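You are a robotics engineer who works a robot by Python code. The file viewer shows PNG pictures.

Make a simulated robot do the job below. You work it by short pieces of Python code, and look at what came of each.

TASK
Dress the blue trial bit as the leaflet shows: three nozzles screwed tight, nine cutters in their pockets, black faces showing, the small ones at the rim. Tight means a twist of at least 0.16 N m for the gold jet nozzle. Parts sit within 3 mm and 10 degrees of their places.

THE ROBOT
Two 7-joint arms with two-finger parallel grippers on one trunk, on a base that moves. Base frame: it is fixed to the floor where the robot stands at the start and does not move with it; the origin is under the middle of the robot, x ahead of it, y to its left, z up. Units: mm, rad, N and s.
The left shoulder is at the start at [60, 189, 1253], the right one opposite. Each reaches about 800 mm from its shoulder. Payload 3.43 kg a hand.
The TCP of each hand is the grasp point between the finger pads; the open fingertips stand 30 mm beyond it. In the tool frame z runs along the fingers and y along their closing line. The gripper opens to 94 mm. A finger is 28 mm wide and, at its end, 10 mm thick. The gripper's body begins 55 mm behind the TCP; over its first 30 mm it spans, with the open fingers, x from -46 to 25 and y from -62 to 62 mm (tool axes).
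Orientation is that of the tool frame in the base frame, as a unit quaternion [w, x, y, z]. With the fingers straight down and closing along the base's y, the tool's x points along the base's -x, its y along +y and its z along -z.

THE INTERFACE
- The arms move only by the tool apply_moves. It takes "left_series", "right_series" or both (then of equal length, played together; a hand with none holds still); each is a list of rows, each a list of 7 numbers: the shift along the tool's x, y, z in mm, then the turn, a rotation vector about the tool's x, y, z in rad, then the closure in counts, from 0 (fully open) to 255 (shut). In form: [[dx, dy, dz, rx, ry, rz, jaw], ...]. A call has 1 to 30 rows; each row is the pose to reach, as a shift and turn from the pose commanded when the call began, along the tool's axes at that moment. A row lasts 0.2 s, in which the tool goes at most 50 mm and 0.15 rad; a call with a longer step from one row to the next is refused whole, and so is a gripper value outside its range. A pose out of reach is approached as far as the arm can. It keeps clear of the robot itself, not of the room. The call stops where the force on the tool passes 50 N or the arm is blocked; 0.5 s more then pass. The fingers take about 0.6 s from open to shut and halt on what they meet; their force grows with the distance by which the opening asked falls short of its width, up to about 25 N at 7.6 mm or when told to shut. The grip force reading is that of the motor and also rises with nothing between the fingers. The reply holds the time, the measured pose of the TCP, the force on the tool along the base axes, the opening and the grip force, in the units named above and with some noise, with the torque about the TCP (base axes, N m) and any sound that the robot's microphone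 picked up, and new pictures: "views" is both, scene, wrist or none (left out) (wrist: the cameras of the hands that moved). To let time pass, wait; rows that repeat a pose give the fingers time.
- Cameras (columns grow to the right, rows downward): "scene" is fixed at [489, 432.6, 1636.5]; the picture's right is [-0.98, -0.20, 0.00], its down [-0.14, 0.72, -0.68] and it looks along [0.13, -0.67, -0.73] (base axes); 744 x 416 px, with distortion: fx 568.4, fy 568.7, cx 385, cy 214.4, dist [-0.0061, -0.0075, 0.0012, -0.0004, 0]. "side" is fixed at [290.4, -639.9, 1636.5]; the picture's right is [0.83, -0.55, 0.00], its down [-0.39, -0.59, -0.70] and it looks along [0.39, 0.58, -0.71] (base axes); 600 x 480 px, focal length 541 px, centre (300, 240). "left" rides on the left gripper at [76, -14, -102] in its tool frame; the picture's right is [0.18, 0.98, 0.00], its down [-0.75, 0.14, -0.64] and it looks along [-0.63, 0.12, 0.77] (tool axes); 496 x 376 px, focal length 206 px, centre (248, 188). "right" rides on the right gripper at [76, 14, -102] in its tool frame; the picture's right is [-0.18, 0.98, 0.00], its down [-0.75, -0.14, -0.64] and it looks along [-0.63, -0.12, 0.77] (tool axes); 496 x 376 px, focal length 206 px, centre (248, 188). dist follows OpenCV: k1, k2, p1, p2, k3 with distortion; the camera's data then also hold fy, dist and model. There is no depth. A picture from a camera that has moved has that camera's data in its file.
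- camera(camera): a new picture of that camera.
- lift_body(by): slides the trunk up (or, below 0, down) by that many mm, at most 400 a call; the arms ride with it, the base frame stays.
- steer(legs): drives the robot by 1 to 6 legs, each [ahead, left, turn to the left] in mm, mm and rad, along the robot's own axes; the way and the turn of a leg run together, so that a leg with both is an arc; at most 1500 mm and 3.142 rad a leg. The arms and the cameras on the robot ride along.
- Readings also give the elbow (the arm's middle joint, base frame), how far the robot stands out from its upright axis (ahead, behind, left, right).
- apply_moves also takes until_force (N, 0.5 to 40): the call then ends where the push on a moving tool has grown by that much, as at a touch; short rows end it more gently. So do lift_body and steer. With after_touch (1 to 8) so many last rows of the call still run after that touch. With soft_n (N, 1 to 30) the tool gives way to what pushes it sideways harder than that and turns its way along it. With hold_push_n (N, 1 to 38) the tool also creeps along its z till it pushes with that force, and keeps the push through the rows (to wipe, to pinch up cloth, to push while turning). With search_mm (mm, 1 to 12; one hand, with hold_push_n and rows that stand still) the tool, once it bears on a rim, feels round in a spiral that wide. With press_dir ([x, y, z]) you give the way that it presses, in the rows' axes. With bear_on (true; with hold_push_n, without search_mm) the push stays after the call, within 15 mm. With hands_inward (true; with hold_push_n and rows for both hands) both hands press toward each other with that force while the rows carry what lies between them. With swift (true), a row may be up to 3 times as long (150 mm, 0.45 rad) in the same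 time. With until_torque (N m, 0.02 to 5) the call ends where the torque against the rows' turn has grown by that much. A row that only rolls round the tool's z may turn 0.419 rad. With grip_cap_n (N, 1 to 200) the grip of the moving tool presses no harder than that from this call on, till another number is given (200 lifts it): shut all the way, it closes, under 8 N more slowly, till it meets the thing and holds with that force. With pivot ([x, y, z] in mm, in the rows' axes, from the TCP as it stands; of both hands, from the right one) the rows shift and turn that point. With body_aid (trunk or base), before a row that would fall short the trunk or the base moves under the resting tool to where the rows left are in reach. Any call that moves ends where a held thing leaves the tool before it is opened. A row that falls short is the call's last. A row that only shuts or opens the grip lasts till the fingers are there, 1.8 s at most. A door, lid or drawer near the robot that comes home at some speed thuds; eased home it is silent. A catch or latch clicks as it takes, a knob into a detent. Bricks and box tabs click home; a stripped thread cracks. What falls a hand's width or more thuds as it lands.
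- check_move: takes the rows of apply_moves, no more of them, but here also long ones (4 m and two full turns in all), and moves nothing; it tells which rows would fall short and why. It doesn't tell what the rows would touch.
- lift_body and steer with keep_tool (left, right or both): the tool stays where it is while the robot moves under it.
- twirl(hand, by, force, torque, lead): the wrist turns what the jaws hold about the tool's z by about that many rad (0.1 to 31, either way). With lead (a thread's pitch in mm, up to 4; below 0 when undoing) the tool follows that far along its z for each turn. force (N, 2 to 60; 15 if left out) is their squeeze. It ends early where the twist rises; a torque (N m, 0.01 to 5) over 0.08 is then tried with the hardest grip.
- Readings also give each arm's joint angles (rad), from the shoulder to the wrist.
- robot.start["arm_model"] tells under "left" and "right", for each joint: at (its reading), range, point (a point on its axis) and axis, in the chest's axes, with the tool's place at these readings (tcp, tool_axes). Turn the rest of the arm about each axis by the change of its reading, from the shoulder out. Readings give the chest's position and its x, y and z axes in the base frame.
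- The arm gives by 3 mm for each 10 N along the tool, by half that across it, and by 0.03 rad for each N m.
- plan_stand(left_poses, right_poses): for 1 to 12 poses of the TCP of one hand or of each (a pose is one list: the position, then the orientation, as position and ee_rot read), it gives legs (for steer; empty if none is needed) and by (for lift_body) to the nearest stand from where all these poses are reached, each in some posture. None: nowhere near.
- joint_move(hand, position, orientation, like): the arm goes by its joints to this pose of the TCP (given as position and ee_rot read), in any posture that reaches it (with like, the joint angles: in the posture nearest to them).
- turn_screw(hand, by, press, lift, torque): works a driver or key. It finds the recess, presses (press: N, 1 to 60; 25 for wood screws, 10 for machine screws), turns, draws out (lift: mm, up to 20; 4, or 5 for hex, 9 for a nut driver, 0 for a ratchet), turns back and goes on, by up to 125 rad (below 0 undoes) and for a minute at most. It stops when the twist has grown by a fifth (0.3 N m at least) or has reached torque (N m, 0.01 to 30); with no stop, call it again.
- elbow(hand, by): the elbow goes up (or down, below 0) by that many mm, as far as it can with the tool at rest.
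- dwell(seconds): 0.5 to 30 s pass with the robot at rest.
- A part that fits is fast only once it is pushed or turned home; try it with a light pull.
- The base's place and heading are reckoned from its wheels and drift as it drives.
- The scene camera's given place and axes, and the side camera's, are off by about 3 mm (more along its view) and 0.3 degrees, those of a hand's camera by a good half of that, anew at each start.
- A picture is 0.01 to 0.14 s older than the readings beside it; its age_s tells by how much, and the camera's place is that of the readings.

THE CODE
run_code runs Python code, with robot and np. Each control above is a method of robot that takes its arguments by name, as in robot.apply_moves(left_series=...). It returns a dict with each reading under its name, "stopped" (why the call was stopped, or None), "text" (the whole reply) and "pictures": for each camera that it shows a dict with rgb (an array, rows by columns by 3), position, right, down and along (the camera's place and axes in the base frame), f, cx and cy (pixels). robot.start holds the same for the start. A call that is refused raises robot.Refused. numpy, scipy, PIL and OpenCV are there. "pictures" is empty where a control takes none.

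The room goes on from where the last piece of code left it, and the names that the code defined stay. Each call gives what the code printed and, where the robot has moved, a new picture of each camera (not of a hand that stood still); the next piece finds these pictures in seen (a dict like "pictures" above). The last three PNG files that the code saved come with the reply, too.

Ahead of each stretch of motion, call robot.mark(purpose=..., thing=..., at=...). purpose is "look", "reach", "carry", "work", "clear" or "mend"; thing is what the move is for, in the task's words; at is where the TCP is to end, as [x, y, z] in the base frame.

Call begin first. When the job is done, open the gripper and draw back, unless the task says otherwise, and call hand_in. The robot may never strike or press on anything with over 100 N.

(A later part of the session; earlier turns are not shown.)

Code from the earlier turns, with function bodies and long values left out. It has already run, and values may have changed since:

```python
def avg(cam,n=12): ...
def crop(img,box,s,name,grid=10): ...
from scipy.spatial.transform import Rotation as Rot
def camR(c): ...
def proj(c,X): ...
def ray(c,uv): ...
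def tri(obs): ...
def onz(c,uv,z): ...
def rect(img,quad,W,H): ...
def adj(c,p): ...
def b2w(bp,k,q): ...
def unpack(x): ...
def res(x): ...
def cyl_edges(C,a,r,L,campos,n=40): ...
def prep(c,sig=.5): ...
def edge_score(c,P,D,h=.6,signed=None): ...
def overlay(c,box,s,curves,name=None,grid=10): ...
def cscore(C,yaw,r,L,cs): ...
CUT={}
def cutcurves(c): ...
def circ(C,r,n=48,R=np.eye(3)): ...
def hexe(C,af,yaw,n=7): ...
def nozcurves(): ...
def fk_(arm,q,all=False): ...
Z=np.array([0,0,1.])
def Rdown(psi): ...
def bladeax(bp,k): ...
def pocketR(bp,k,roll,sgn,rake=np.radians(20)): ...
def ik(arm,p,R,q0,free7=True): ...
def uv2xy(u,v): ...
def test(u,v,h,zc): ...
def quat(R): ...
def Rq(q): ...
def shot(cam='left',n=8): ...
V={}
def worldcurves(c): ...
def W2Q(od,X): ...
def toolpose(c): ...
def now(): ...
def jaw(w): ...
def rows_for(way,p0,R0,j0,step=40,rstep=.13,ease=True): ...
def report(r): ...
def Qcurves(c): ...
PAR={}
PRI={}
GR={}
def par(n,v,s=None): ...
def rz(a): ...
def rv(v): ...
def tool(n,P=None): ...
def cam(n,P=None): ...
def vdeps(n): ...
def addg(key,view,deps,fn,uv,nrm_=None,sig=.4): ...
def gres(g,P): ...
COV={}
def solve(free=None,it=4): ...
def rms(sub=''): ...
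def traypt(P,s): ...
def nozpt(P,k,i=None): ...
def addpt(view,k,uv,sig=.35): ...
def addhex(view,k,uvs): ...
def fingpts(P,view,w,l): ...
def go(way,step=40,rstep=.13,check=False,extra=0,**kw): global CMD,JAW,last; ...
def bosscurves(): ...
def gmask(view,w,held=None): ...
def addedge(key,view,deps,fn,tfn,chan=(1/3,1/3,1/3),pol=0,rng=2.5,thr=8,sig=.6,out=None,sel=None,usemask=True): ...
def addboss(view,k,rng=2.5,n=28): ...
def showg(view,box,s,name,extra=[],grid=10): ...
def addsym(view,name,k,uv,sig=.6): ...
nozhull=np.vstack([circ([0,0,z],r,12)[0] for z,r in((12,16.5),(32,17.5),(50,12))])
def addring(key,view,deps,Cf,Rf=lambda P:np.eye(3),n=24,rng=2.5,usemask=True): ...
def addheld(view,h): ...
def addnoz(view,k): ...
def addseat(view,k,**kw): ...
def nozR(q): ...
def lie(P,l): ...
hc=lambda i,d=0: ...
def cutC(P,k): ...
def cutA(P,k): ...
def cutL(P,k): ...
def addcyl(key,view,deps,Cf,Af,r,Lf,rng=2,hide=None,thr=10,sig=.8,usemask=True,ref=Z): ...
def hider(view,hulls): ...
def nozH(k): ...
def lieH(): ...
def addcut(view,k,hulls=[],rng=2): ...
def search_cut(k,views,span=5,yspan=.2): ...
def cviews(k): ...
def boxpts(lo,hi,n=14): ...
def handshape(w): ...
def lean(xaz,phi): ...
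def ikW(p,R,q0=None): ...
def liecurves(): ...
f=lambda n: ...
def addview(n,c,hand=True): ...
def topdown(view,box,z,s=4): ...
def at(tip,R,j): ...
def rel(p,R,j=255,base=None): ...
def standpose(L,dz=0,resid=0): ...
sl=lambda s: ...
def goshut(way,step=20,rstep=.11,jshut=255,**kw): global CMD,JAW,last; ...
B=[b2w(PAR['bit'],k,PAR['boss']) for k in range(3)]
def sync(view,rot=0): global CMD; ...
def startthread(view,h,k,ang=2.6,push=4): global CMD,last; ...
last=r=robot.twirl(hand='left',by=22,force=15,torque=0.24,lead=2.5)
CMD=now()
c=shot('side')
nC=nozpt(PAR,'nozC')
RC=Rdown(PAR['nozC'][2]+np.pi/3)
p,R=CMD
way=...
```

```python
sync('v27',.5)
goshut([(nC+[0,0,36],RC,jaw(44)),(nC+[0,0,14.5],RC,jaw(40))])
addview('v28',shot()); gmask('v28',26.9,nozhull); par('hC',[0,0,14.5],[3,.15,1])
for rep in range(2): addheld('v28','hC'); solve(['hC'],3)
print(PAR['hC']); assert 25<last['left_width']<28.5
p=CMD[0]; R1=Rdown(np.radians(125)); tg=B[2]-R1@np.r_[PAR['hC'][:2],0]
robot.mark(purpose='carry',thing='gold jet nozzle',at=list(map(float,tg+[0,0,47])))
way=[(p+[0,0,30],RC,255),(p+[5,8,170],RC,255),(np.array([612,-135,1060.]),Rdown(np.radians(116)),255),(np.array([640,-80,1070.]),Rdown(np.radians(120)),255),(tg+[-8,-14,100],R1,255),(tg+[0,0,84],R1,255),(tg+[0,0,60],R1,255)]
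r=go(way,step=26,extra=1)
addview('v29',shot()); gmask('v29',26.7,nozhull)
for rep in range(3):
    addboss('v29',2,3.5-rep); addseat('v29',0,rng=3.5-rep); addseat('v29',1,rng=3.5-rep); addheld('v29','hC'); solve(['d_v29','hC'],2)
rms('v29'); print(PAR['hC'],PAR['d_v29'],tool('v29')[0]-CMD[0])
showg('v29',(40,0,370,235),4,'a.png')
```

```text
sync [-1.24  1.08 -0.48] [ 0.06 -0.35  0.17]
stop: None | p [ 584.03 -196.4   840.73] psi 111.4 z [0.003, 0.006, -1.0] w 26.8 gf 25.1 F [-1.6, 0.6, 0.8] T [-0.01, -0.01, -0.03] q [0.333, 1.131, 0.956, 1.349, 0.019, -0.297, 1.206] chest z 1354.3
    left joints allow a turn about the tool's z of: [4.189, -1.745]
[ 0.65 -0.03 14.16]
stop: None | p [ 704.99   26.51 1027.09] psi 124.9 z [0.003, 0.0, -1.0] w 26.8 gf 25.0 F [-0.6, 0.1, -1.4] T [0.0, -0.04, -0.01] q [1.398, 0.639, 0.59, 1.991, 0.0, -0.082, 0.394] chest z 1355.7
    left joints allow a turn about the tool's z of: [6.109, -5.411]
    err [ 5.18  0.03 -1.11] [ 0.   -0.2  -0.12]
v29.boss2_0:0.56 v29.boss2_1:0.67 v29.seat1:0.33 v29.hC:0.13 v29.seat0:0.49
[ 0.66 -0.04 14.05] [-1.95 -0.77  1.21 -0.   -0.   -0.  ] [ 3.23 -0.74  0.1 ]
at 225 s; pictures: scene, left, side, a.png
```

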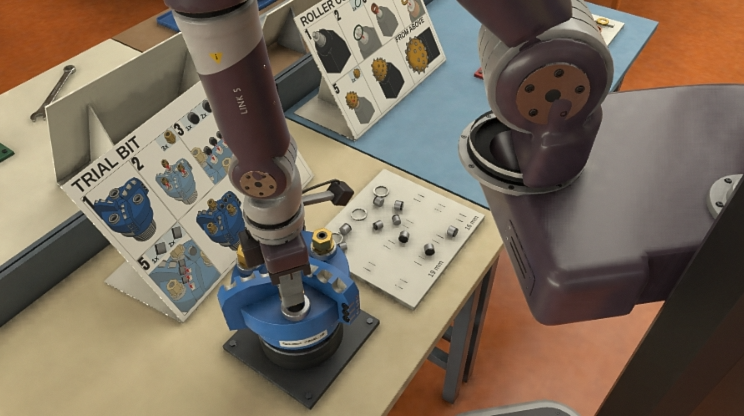

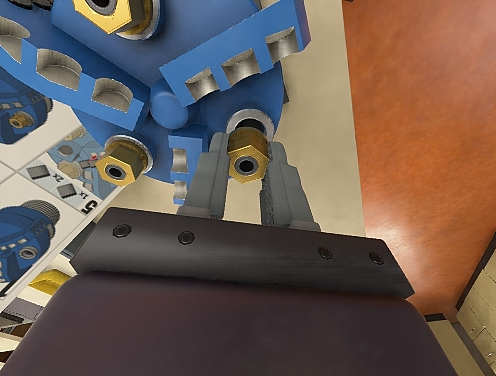

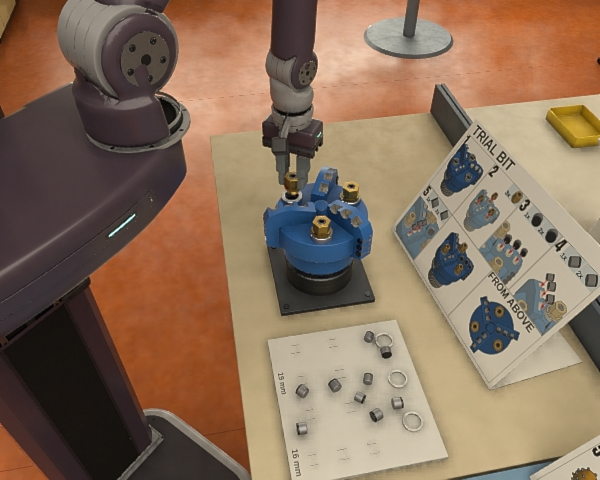

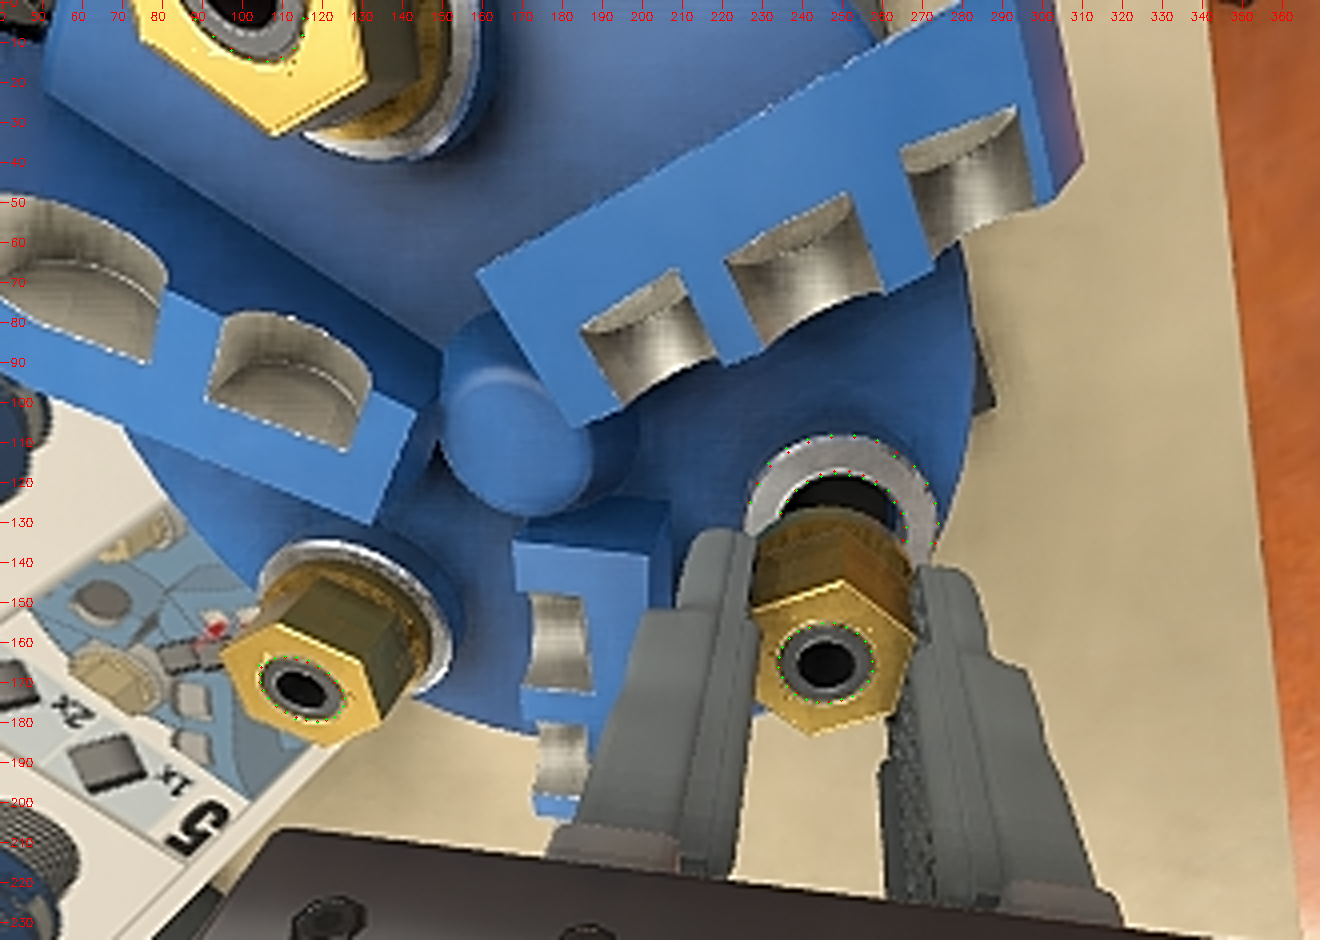

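```python
def sync(view,rot=0,gain=1):
    global CMD
    p,R=tool(view); e=Rot.from_matrix(R@CMD[1].T).as_rotvec(); print('  sync',p-CMD[0],np.degrees(e)); CMD=(CMD[0]+(p-CMD[0])*gain,rv(e*rot)@CMD[1])
sync('v29',.5,.9); tg=B[2]-R1@np.r_[PAR['hC'][:2],0]
r=go([(tg+[0,0,56],R1,255),(tg+[0,0,38],R1,255)],step=3.5,until_force=5)
addview('v30',shot()); gmask('v30',26.7,nozhull)
for rep in range(3):
    addboss('v30',2,3.5-rep); addseat('v30',0,rng=3.5-rep); addseat('v30',1,rng=3.5-rep); addheld('v30','hC'); solve(['d_v30','hC'],2)
p,R=tool('v30'); print('top - port',p+R@PAR['hC']-B[2]); rms('v30')
showg('v30',(40,0,370,235),3,'a.png')
```

```text
sync [ 3.23 -0.74  0.1 ] [-0.01 -0.27 -0.23]
stop: stopped in row 8 (left hand): the force on the tool changed by as much as was asked; the commanded pose now lies on the row's line, as far along as the tool got | p [ 701.65   27.23 1011.77] psi 124.8 z [0.0, 0.001, -1.0] w 26.8 gf 24.7 F [0.3, -3.3, -0.9] T [-0.05, -0.04, 0.02] q [1.407, 0.686, 0.609, 1.957, -0.002, -0.11, 0.386] chest z 1354.8
    left joints allow a turn about the tool's z of: [3.316, -5.411]
    stopped in row 8 (left hand): the force on the tool changed by as much as was asked; the commanded pose now lies on the row's line, as far along as the tool got
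top - port [ 0.63  0.49 30.88]
v30.boss2_1:0.30 v30.seat0:0.32 v30.seat1:0.16 v30.hC:0.10
at 227 s; pictures: scene, left, side, a.png
```

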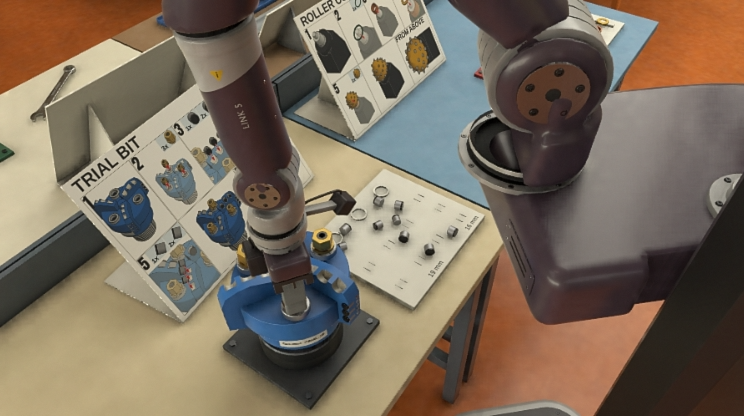

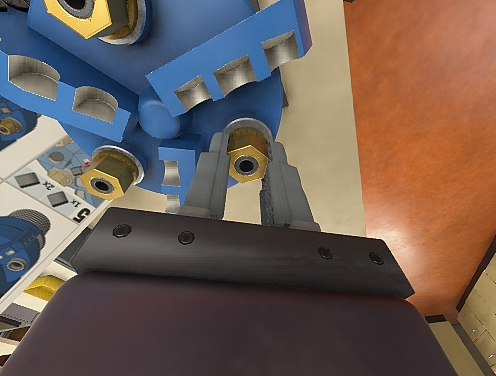

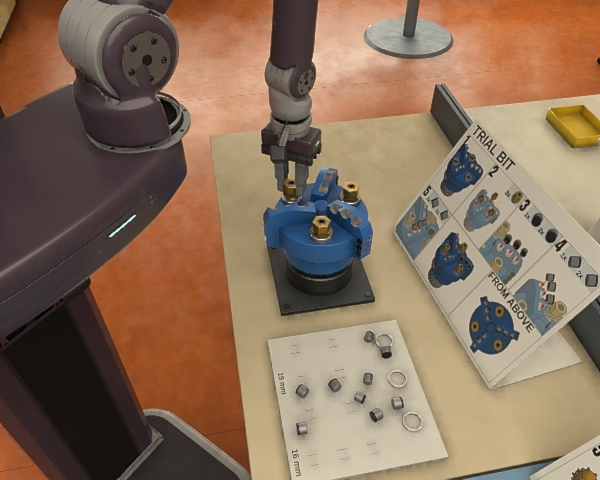

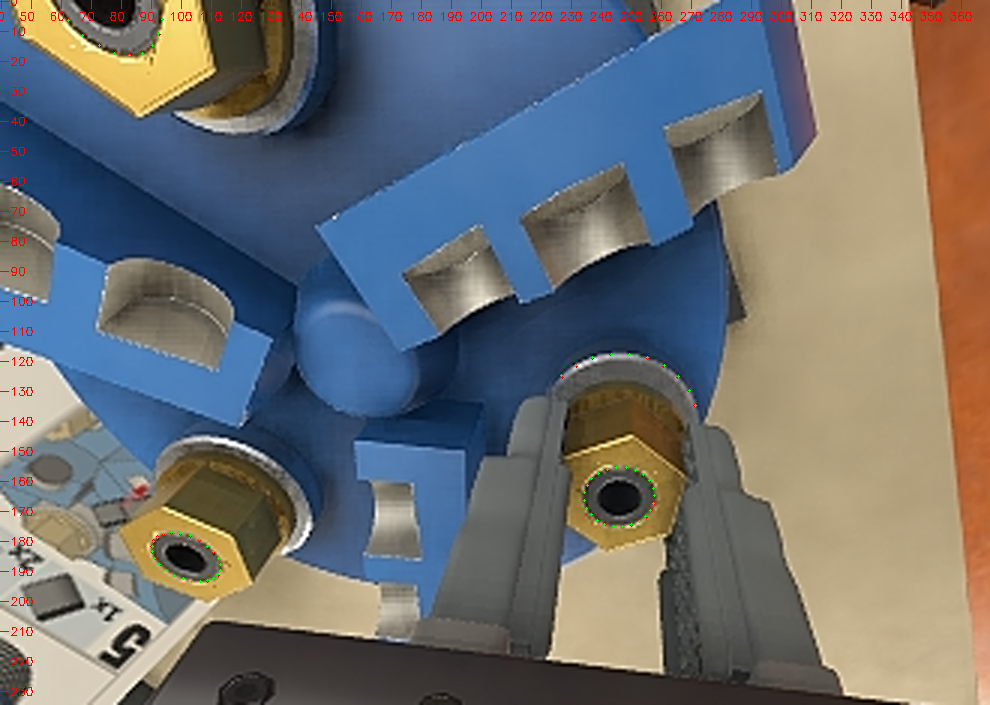

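```python
robot.mark(purpose='work',thing='gold jet nozzle',at=list(map(float,B[2]+[0,0,40])))
startthread('v30','hC',2)
addview('v31',shot()); gmask('v31',26.7,nozhull)
r=last
assert not r['stopped'] and np.linalg.norm(r['left_wrist_force'][:2])<9
last=r=robot.twirl(hand='left',by=22,force=15,torque=0.24,lead=2.5); report(r); CMD=now(); JAW=jaw(r['left_width'])
addview('v32',shot()); gmask('v32',r['left_width']); par('seat2',[25.],10)
for rep in range(3):
    addboss('v32',2,3-rep*.7); GR.pop('v32.boss2_0',None)
    for k in range(3): addseat('v32',k,rng=3.5-rep)
    solve(['d_v32','seat2'],2)
print(PAR['seat0'],PAR['seat1'],PAR['seat2'],PAR['d_v32']); rms('v32'); showg('v32',(40,0,460,235),3,'a.png')
c=shot('side'); crop(c['f32'],(260,160,380,250),9,'b.png',5); crop(V['v31']['f32'],(40,0,460,235),3,'c.png');
```

```text
stop: None | p [ 699.     25.86 1011.3 ] psi -24.0 z [-0.0, 0.0, -1.0] w 26.8 gf 25.3 F [4.0, -5.1, 2.5] T [-0.04, -0.01, 0.06] q [1.403, 0.644, 0.682, 1.915, -0.03, -0.098, -2.182] chest z 1354.9
    left joints allow a turn about the tool's z of: [3.665, -6.283]
stop: None | p [ 698.71   26.43 1007.86] psi -59.5 z [0.012, 0.007, -1.0] w 42.0 gf 0.0 F [0.8, 0.6, -0.8] T [-0.01, -0.01, -0.01] q [1.398, 0.417, 1.056, 1.655, -1.045, 0.005, -1.78] chest z 1355.4
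    fingers rolled: 13.16
    strokes: 8
[24.98] [25.79] [26.75] [ 0.2  -0.91  1.18 -0.   -0.    0.  ]
v32.boss2_1:0.35 v32.seat1:0.16 v32.seat2:0.23
at 293 s; pictures: scene, left, side, a.png, b.png, c.png
```

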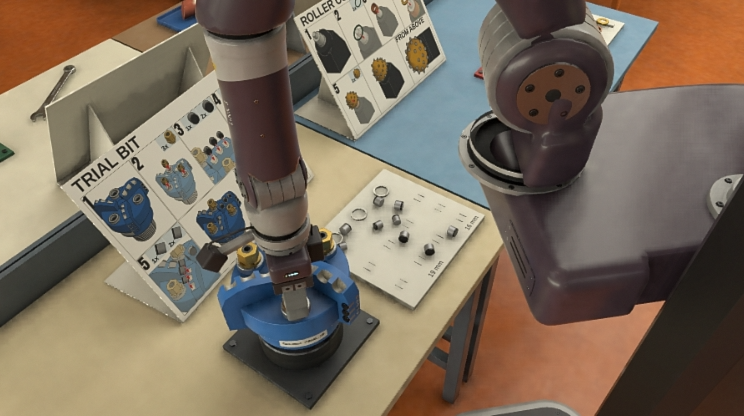

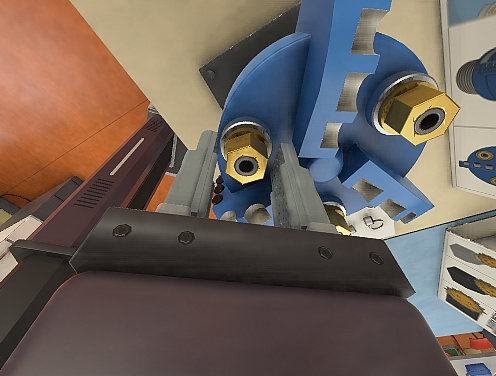

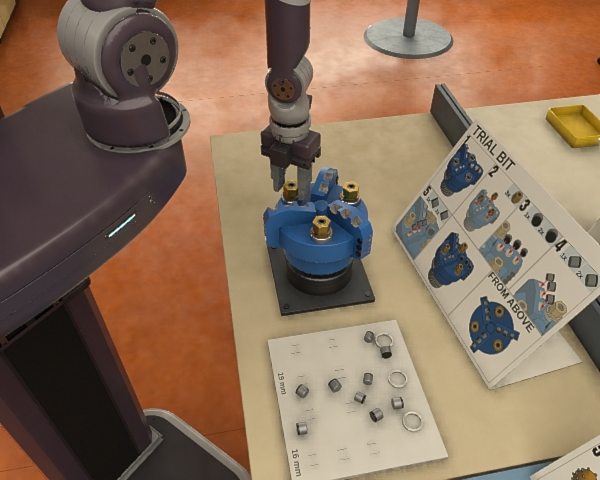

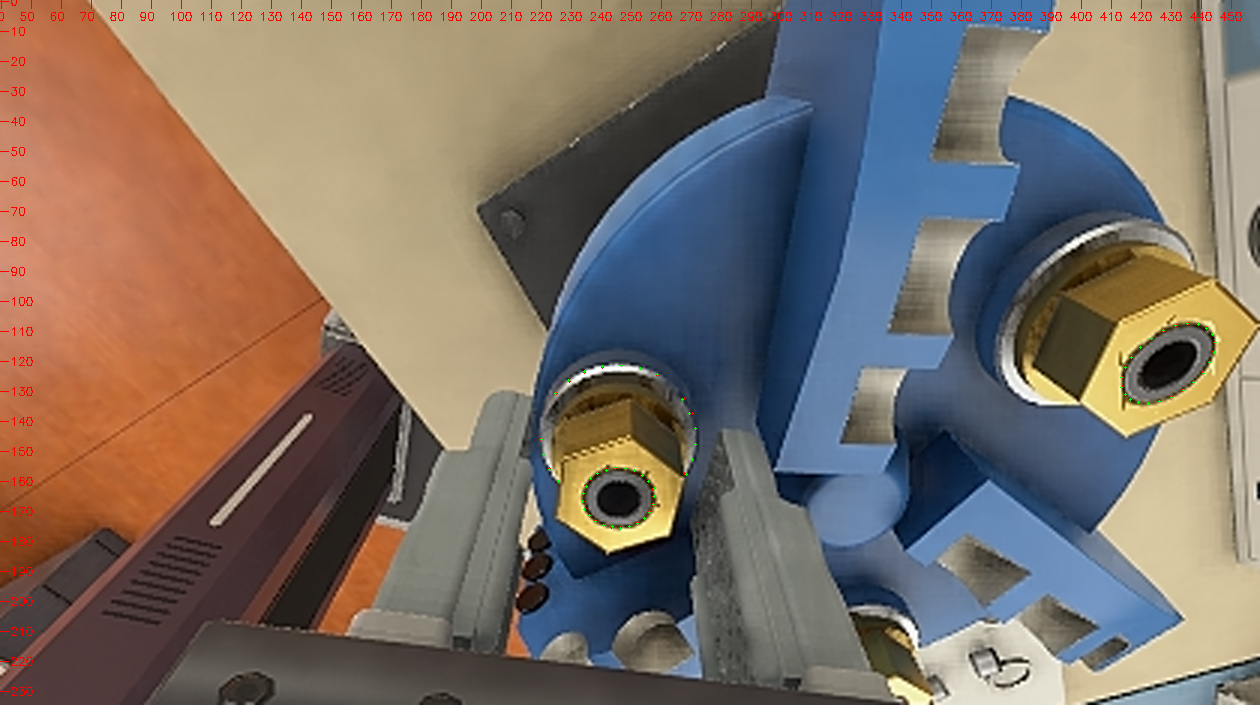

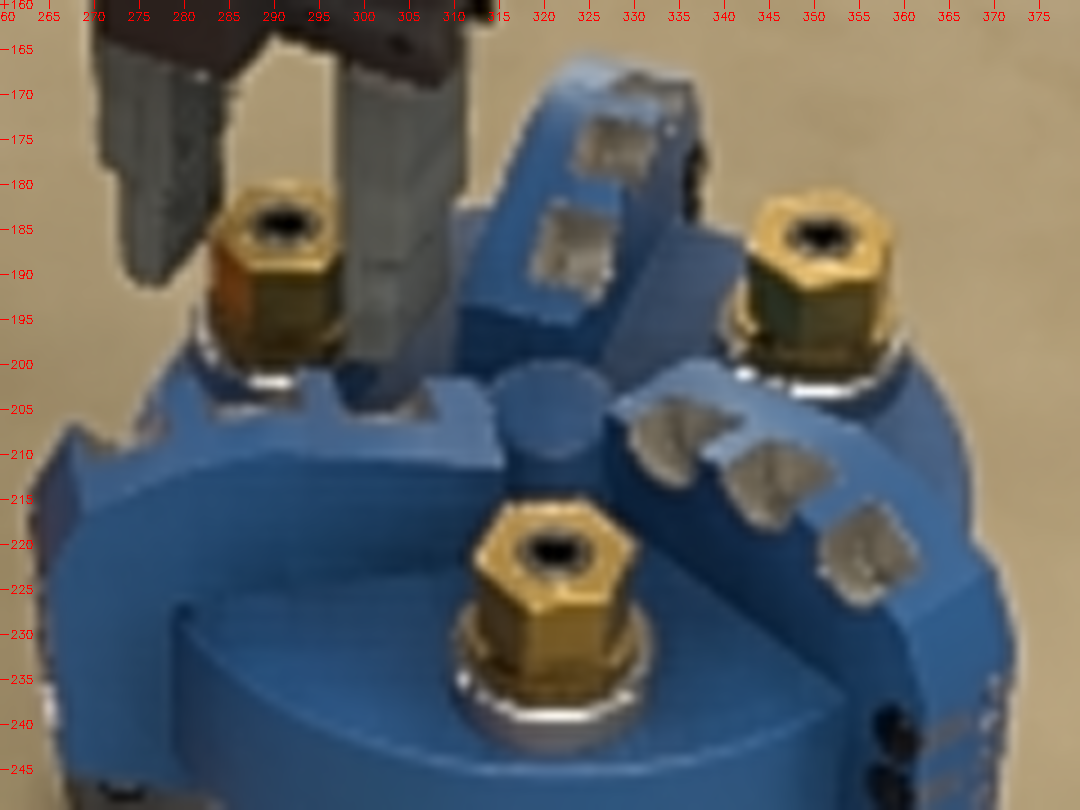

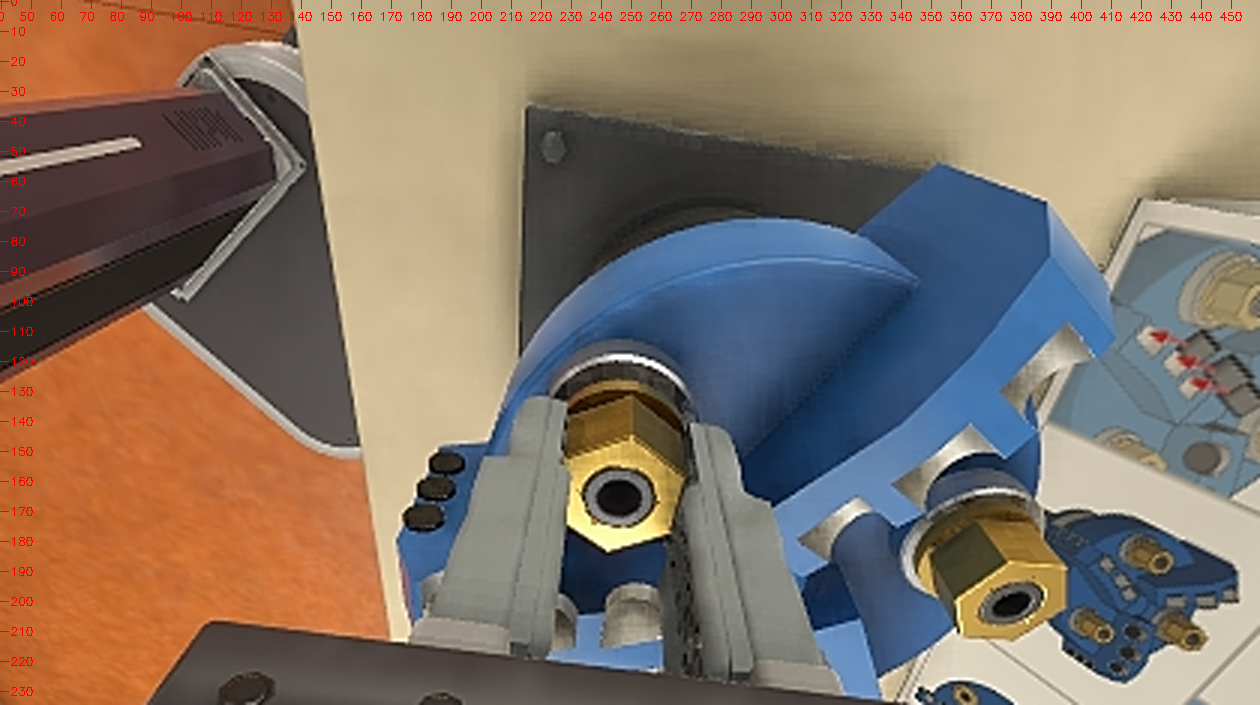

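```python
print(last['text'][-200:])
last=r=robot.twirl(hand='left',by=12,force=15,torque=0.24,lead=2.0); report(r); CMD=now(); JAW=jaw(r['left_width'])
GR.pop('v32.seat2')
addview('v33',shot()); gmask('v33',r['left_width']); par('seat2',[25.],10)
for rep in range(3):
    addboss('v33',2,3-rep*.7); GR.pop('v33.boss2_0',None)
    for k in range(3): addseat('v33',k,rng=3.5-rep)
    solve(['d_v33','seat2'],2)
print(PAR['seat0'],PAR['seat1'],PAR['seat2'],PAR['d_v33']); rms('v33'); showg('v33',(40,0,460,235),3,'a.png')
V['sd33']=dict(shot('side'),fix='sd'); crop(V['sd33']['f32'],(260,160,380,250),9,'b.png',5);
```

```text
nds out: [351.0, 251.0, 553.0, 343.0]
chest position: [243.4, -47.6, 1355.4]
chest axes: [[0.3786, -0.9256, -0.0001], [0.9256, 0.3786, -0.0007], [0.0007, 0.0002, 1.0]]
fingers rolled: 13.16
strokes: 8
stop: the twist at the wrist rose to the torque asked for | p [ 698.63   26.05 1007.41] psi -53.6 z [0.002, 0.001, -1.0] w 42.0 gf 0.0 F [-0.5, 0.4, -1.1] T [0.01, -0.01, 0.03] q [1.4, 0.449, 1.011, 1.679, -1.108, 0.002, -1.614] chest z 1355.4
    fingers rolled: 2.688
    strokes: 4
    stopped: the twist at the wrist rose to the torque asked for
[24.98] [25.79] [25.9] [ 0.09 -0.68  1.32 -0.   -0.    0.  ]
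v33.boss2_1:0.49 v33.seat1:0.37 v33.seat2:0.30
at 314 s; pictures: scene, left, side, a.png, b.png
```

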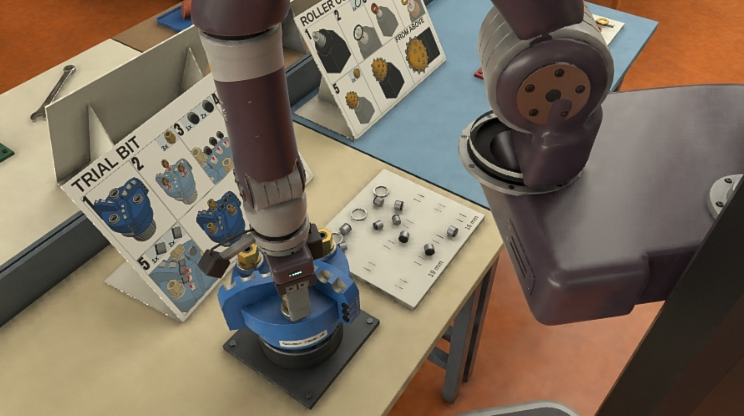

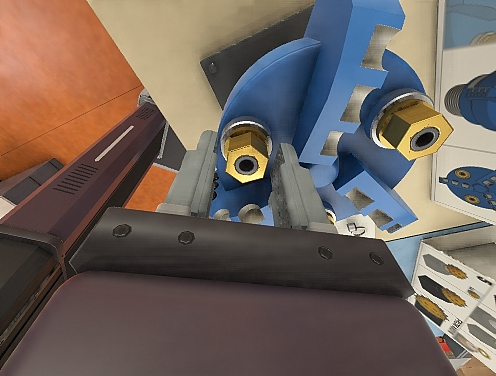

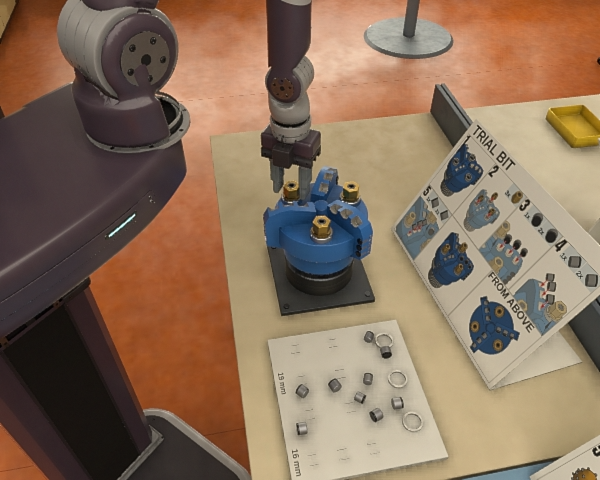

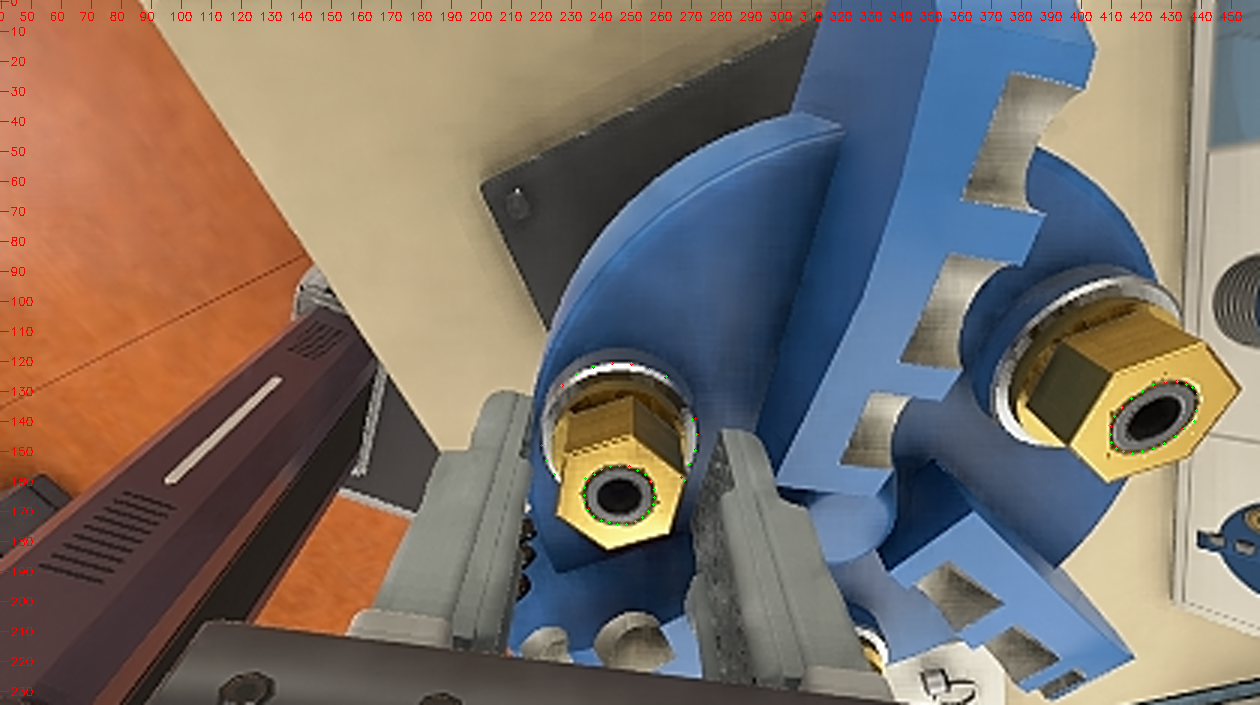

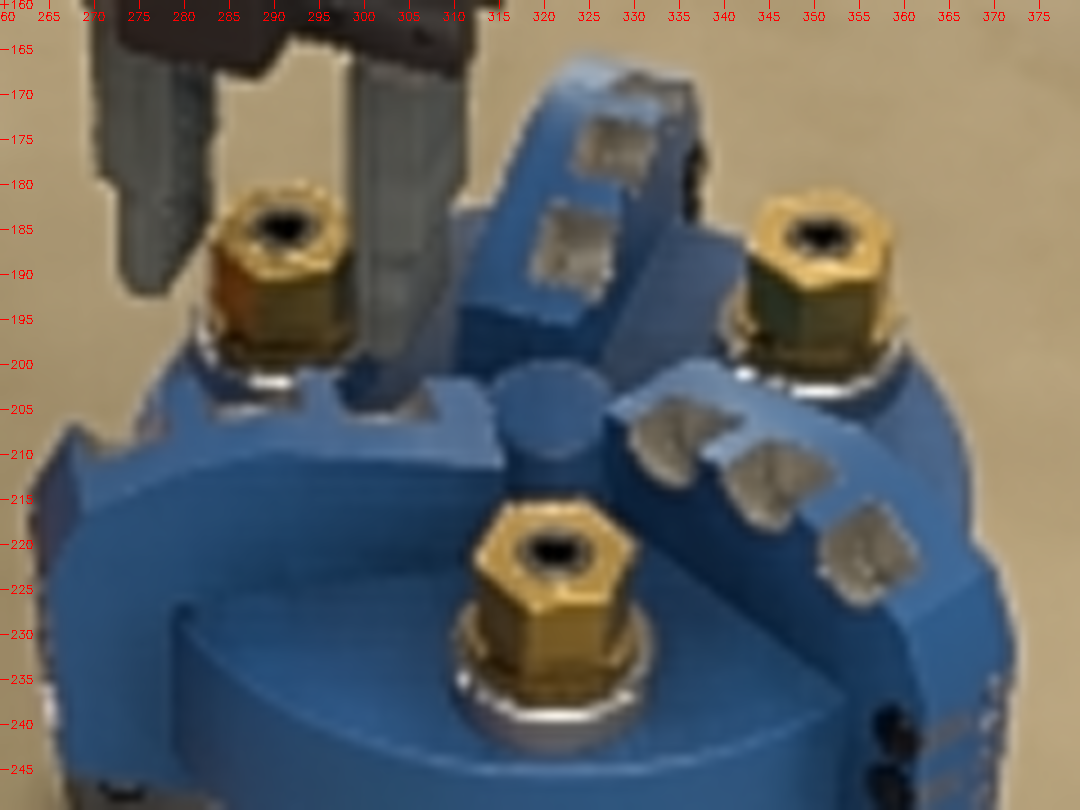

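```python
for k in [k for k in GR if k.split('.')[1].startswith(('p1_','p2_','p3_'))]: GR.pop(k)
for k in [k for k in PAR if k.startswith(('s_p1','s_p2','s_p3'))]: PAR.pop(k)
print({k:PAR[k] for k in PAR if k.startswith('s_')})
zA=PAR['s_A'][2]
par('prof',[15.7,zA,62,zA+11,78,zA+9.5,98.5,zA+3.3],[3,3,8,3,8,3,3,3]); par('thick',25,2)
par('pock',[2,2,15.5,15.5,9.7,8.2,np.radians(20)],[3,3,3,3,.5,.5,.1])   # axis height over the top at t=0 (large, small), back wall distance, radii, rake
for k,o_ in enumerate((0,1.5,3)): par('pr%d'%k,np.array([32,58.6,85.2])+o_,3); par('pz%d'%k,[0,0,0],1.)
def prof(P,r):
    q=P['prof']; return np.interp(r,[q[0]-20,q[0],q[2],q[4],q[6],q[6]+20],[q[1]-20*(q[3]-q[1])/(q[2]-q[0]),q[1],q[3],q[5],q[7],q[7]+20*(q[7]-q[5])/(q[6]-q[4])])
def pk(P,k,j):
    s=int(j==2); q=P['pock']; rc=P['pr%d'%k][j]; return rc,prof(P,rc)+q[s]+P['pz%d'%k][j],q[2+s],q[4+s],q[6]
def pcurve(P,k,j,kind,s):
    rc,zc,L,rp,be=pk(P,k,j); s=np.asarray(s,float); cb,sb=np.cos(be),np.sin(be)
    tback=lambda z: (-L-(z-zc)*sb)/cb
    def halfw(t,z):
        u=-t*sb+(z-zc)*cb; return np.sqrt(np.maximum(rp**2-np.minimum(u,0)**2,1))
    if kind in('in','out'):
        sg=-1 if kind=='in' else 1; z=prof(P,rc+sg*rp); t=s*tback(z)
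        for _ in range(3): r=rc+sg*halfw(t,z); z=prof(P,r)
        return np.c_[r,t,z]
    if kind=='back': r=rc+s*rp; z=prof(P,r); return np.c_[r,tback(z),z]
    if kind=='front': return np.c_[rc+rp*np.sin(s),0*s,zc-rp*np.cos(s)/cb]
    if kind=='crease': u=-rp*np.cos(s); return np.c_[rc+rp*np.sin(s),-L*cb-u*sb,zc-L*sb+u*cb]
def w2b(k,X):
    er,et=bladeax(PAR['bit'],k); d=np.array(X)-[PAR['bit'][0],PAR['bit'][1],0]; return np.stack([d@er,d@et,d[...,2]],-1)
def solid(X,m=.35,noz=(0,1,2)):
    out=np.zeros(X.shape[:-1],bool); q=PAR['prof']
    for k in range(3):
        b=w2b(k,X); r,t,z=b[...,0],b[...,1],b[...,2]
        s=(r>q[0]+m)&(r<q[6]+np.clip((q[7]-z)*.6,0,9)-m)&(t<-m)&(t>-PAR['thick'][0]+m)&(z<prof(PAR,r)-m)
        for j in range(3):
            rc,zc,L,rp,be=pk(PAR,k,j); a=t*np.cos(be)+(z-zc)*np.sin(be); u=-t*np.sin(be)+(z-zc)*np.cos(be)
            s&=~((a>-L-m)&(np.hypot(r-rc,np.minimum(u,0))<rp+m))
        out|=s
        if k in noz: d=X-b2w(PAR['bit'],k,PAR['boss']); out|=(np.hypot(d[...,0],d[...,1])<17)&(d[...,2]<26)
    return out
FILLED={}
def visible(X,cp,view):
    d=cp-X; d/=np.linalg.norm(d,axis=1)[:,None]; S=X[:,None]+d[:,None]*np.arange(1,70,.8)[None,:,None]
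    h=solid(S,noz=V[view].get('noz',(0,1,2)))
    for (k,j) in V[view].get('filled',[]):
        C,a=seatpose(k,j); e=S-C; al=e@a; h|=(abs(al)<9.5)&(np.linalg.norm(e-al[...,None]*a,axis=-1)<(9.5 if j<2 else 8)+2)
    return ~h.any(1)
def seatpose(k,j,P=None):
    P=PAR if P is None else P; rc,zc,L,rp,be=pk(P,k,j); s=L-7.75; er,et=bladeax(P['bit'],k); drop=rp-(9.5 if j<2 else 8)
    return b2w(P['bit'],k,[rc,-s*np.cos(be)+drop*np.sin(be),zc-s*np.sin(be)-drop*np.cos(be)]),et*np.cos(be)+Z*np.sin(be)
SS={'in':np.linspace(.12,.88,6),'out':np.linspace(.12,.88,6),'back':np.linspace(-.8,.8,8),'front':np.linspace(-1.1,1.1,9),'crease':np.linspace(-1.1,1.1,9)}
def addpocket(view,k,j,rng=2.5,crease=False):
    c=cam(view); kinds=['in','out','back','front']; deps=['bit','prof','pock','pr%d'%k,'pz%d'%k]
    fb=lambda P,d=0: np.vstack([pcurve(P,k,j,kd,SS[kd]+d) for kd in kinds])
    fn=lambda P: b2w(P['bit'],k,fb(P)); X=fn(PAR); D=b2w(PAR['bit'],k,fb(PAR,.01))-X; D/=np.linalg.norm(D,axis=1)[:,None]
    b=fb(PAR); o=np.vstack([np.tile({'in':[-.3,0,0],'out':[.3,0,0],'back':[0,-.3,0],'front':[0,0,0]}[kd],(len(SS[kd]),1)) for kd in kinds]).astype(float)
    f=slice(-9,None); cen=pcurve(PAR,k,j,'front',[0.])[0]+[0,-4,3]; O=b2w(PAR['bit'],k,b+o); O[f]=X[f]+.03*(X[f]-b2w(PAR['bit'],k,cen))
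    sel=visible(X,c['position'],view); sel[f]&=b[f,2]<prof(PAR,b[f,0])-.7
    addedge('%s.pk%d%d'%(view,k,j),view,deps,fn,lambda P:D,(-1,0,1),1,rng,18,.6,out=lambda P:O,sel=sel)
    if crease:
        fn2=lambda P,d=0: b2w(P['bit'],k,pcurve(P,k,j,'crease',SS['crease']+d)); X2=fn2(PAR); D2=fn2(PAR,.01)-X2; D2/=np.linalg.norm(D2,axis=1)[:,None]
        addedge('%s.cr%d%d'%(view,k,j),view,deps,fn2,lambda P:D2,pol=0,rng=1.5,thr=8,sig=1.2,sel=visible(X2,c['position'],view))
def bladeb(P):
    q=P['prof']; th=P['thick'][0]; t=np.linspace(-.92,-.08,7)*th; r=q[0]+np.linspace(.03,.97,20)*(q[6]-q[0])
    return np.vstack([np.c_[0*t+q[0],t,0*t+q[1]],np.c_[r,0*r-th,prof(P,r)],np.c_[0*t+q[6],t,0*t+q[7]]])
def addblade(view,k,rng=2):
    c=cam(view); fn=lambda P:b2w(P['bit'],k,bladeb(P)); er,et=bladeax(PAR['bit'],k); D=np.vstack([np.tile(et,(7,1)),np.tile(er,(20,1)),np.tile(et,(7,1))])
    addedge('%s.bl%d'%(view,k),view,['bit','prof','thick'],fn,lambda P:D,(0,.5,.5),0,rng,10,.7,sel=visible(fn(PAR),c['position'],view))
gmask('v31',26.8,nozhull)
BV=['v4','v5','v6','v7','v23','v24','v25','v26','v29','v30','v31','v32','v33']
for n in BV: V[n]['noz']=(0,) if n in BV[:4] else (0,1) if n in BV[4:9] else (0,1,2)
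V['sc']['noz']=V['sd']['noz']=()
for n in V:
    if 'T' in V[n]: PRI['d_'+n][1][:]=[1,1,.8,.0015,.0015,.002]
PRI['d_v2'][1][:3]=1.5
for rep,rg in enumerate((4,3,2,1.5)):
    for n in BV+['sc','sd']:
        for k in range(3):
            addblade(n,k,min(rg,2.5) if n in BV else 1.2)
            for j in range(3): addpocket(n,k,j,rg if n in BV else 1.2)
    solve(it=2)
for k in['he','zt','bit','boss','prof','thick','pock','pr0','pr1','pr2','pz0','pz1','pz2','seat0','seat1','seat2']: print(k,PAR[k].round(3).tolist(),COV[k].round(2).tolist())
def pockcurves(): return [(b2w(PAR['bit'],k,pcurve(PAR,k,j,'crease',np.linspace(-1.57,1.57,20))),(255,255,0)) for k in range(3) for j in range(3)]
showg('v24',(90,0,360,200),5,'a.png',pockcurves()); showg('v30',(0,0,320,200),4,'b.png',pockcurves()); showg('v25',(130,20,220,190),7,'c.png',pockcurves())
```

```text
{'s_A': array([ 15.72,  -0.  , 982.91]), 's_B': array([ 15.27, -25.72, 982.41]), 's_Cfront': array([ 98.85,   0.  , 985.22]), 's_Cback': array([ 99.33, -24.6 , 985.51])}
he [0.197, 1.024, 1.013, -0.001, 0.003, 0.001] [0.25, 0.15, 0.45, 0.0, 0.0, 0.0]
zt [791.167] [0.55]
bit [728.353, -30.56, 4.867] [0.27, 0.25, 0.0]
boss [47.529, 43.002, 967.412] [0.07, 0.07, 0.48]
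prof [15.055, 982.382, 61.81, 994.333, 79.602, 992.483, 99.908, 984.321] [0.04, 0.47, 0.3, 0.47, 0.47, 0.49, 0.15, 0.48]
thick [25.95] [0.05]
pock [-0.244, -0.235, 13.132, 13.106, 9.891, 8.389, 0.35] [0.41, 0.58, 0.06, 0.08, 0.02, 0.03, 0.01]
pr0 [32.029, 59.049, 85.041] [0.06, 0.09, 0.13]
pr1 [34.084, 61.059, 87.008] [0.07, 0.1, 0.13]
pr2 [36.027, 63.015, 88.938] [0.07, 0.1, 0.13]
pz0 [-0.095, -0.163, -0.121] [0.42, 0.42, 0.58]
pz1 [-0.013, -0.071, -0.127] [0.42, 0.42, 0.58]
pz2 [-0.027, 0.119, -0.0] [0.42, 0.42, 0.58]
seat0 [25.105] [0.18]
seat1 [25.095] [0.11]
seat2 [25.274] [0.27]
at 314 s; pictures: a.png, b.png, c.png
```

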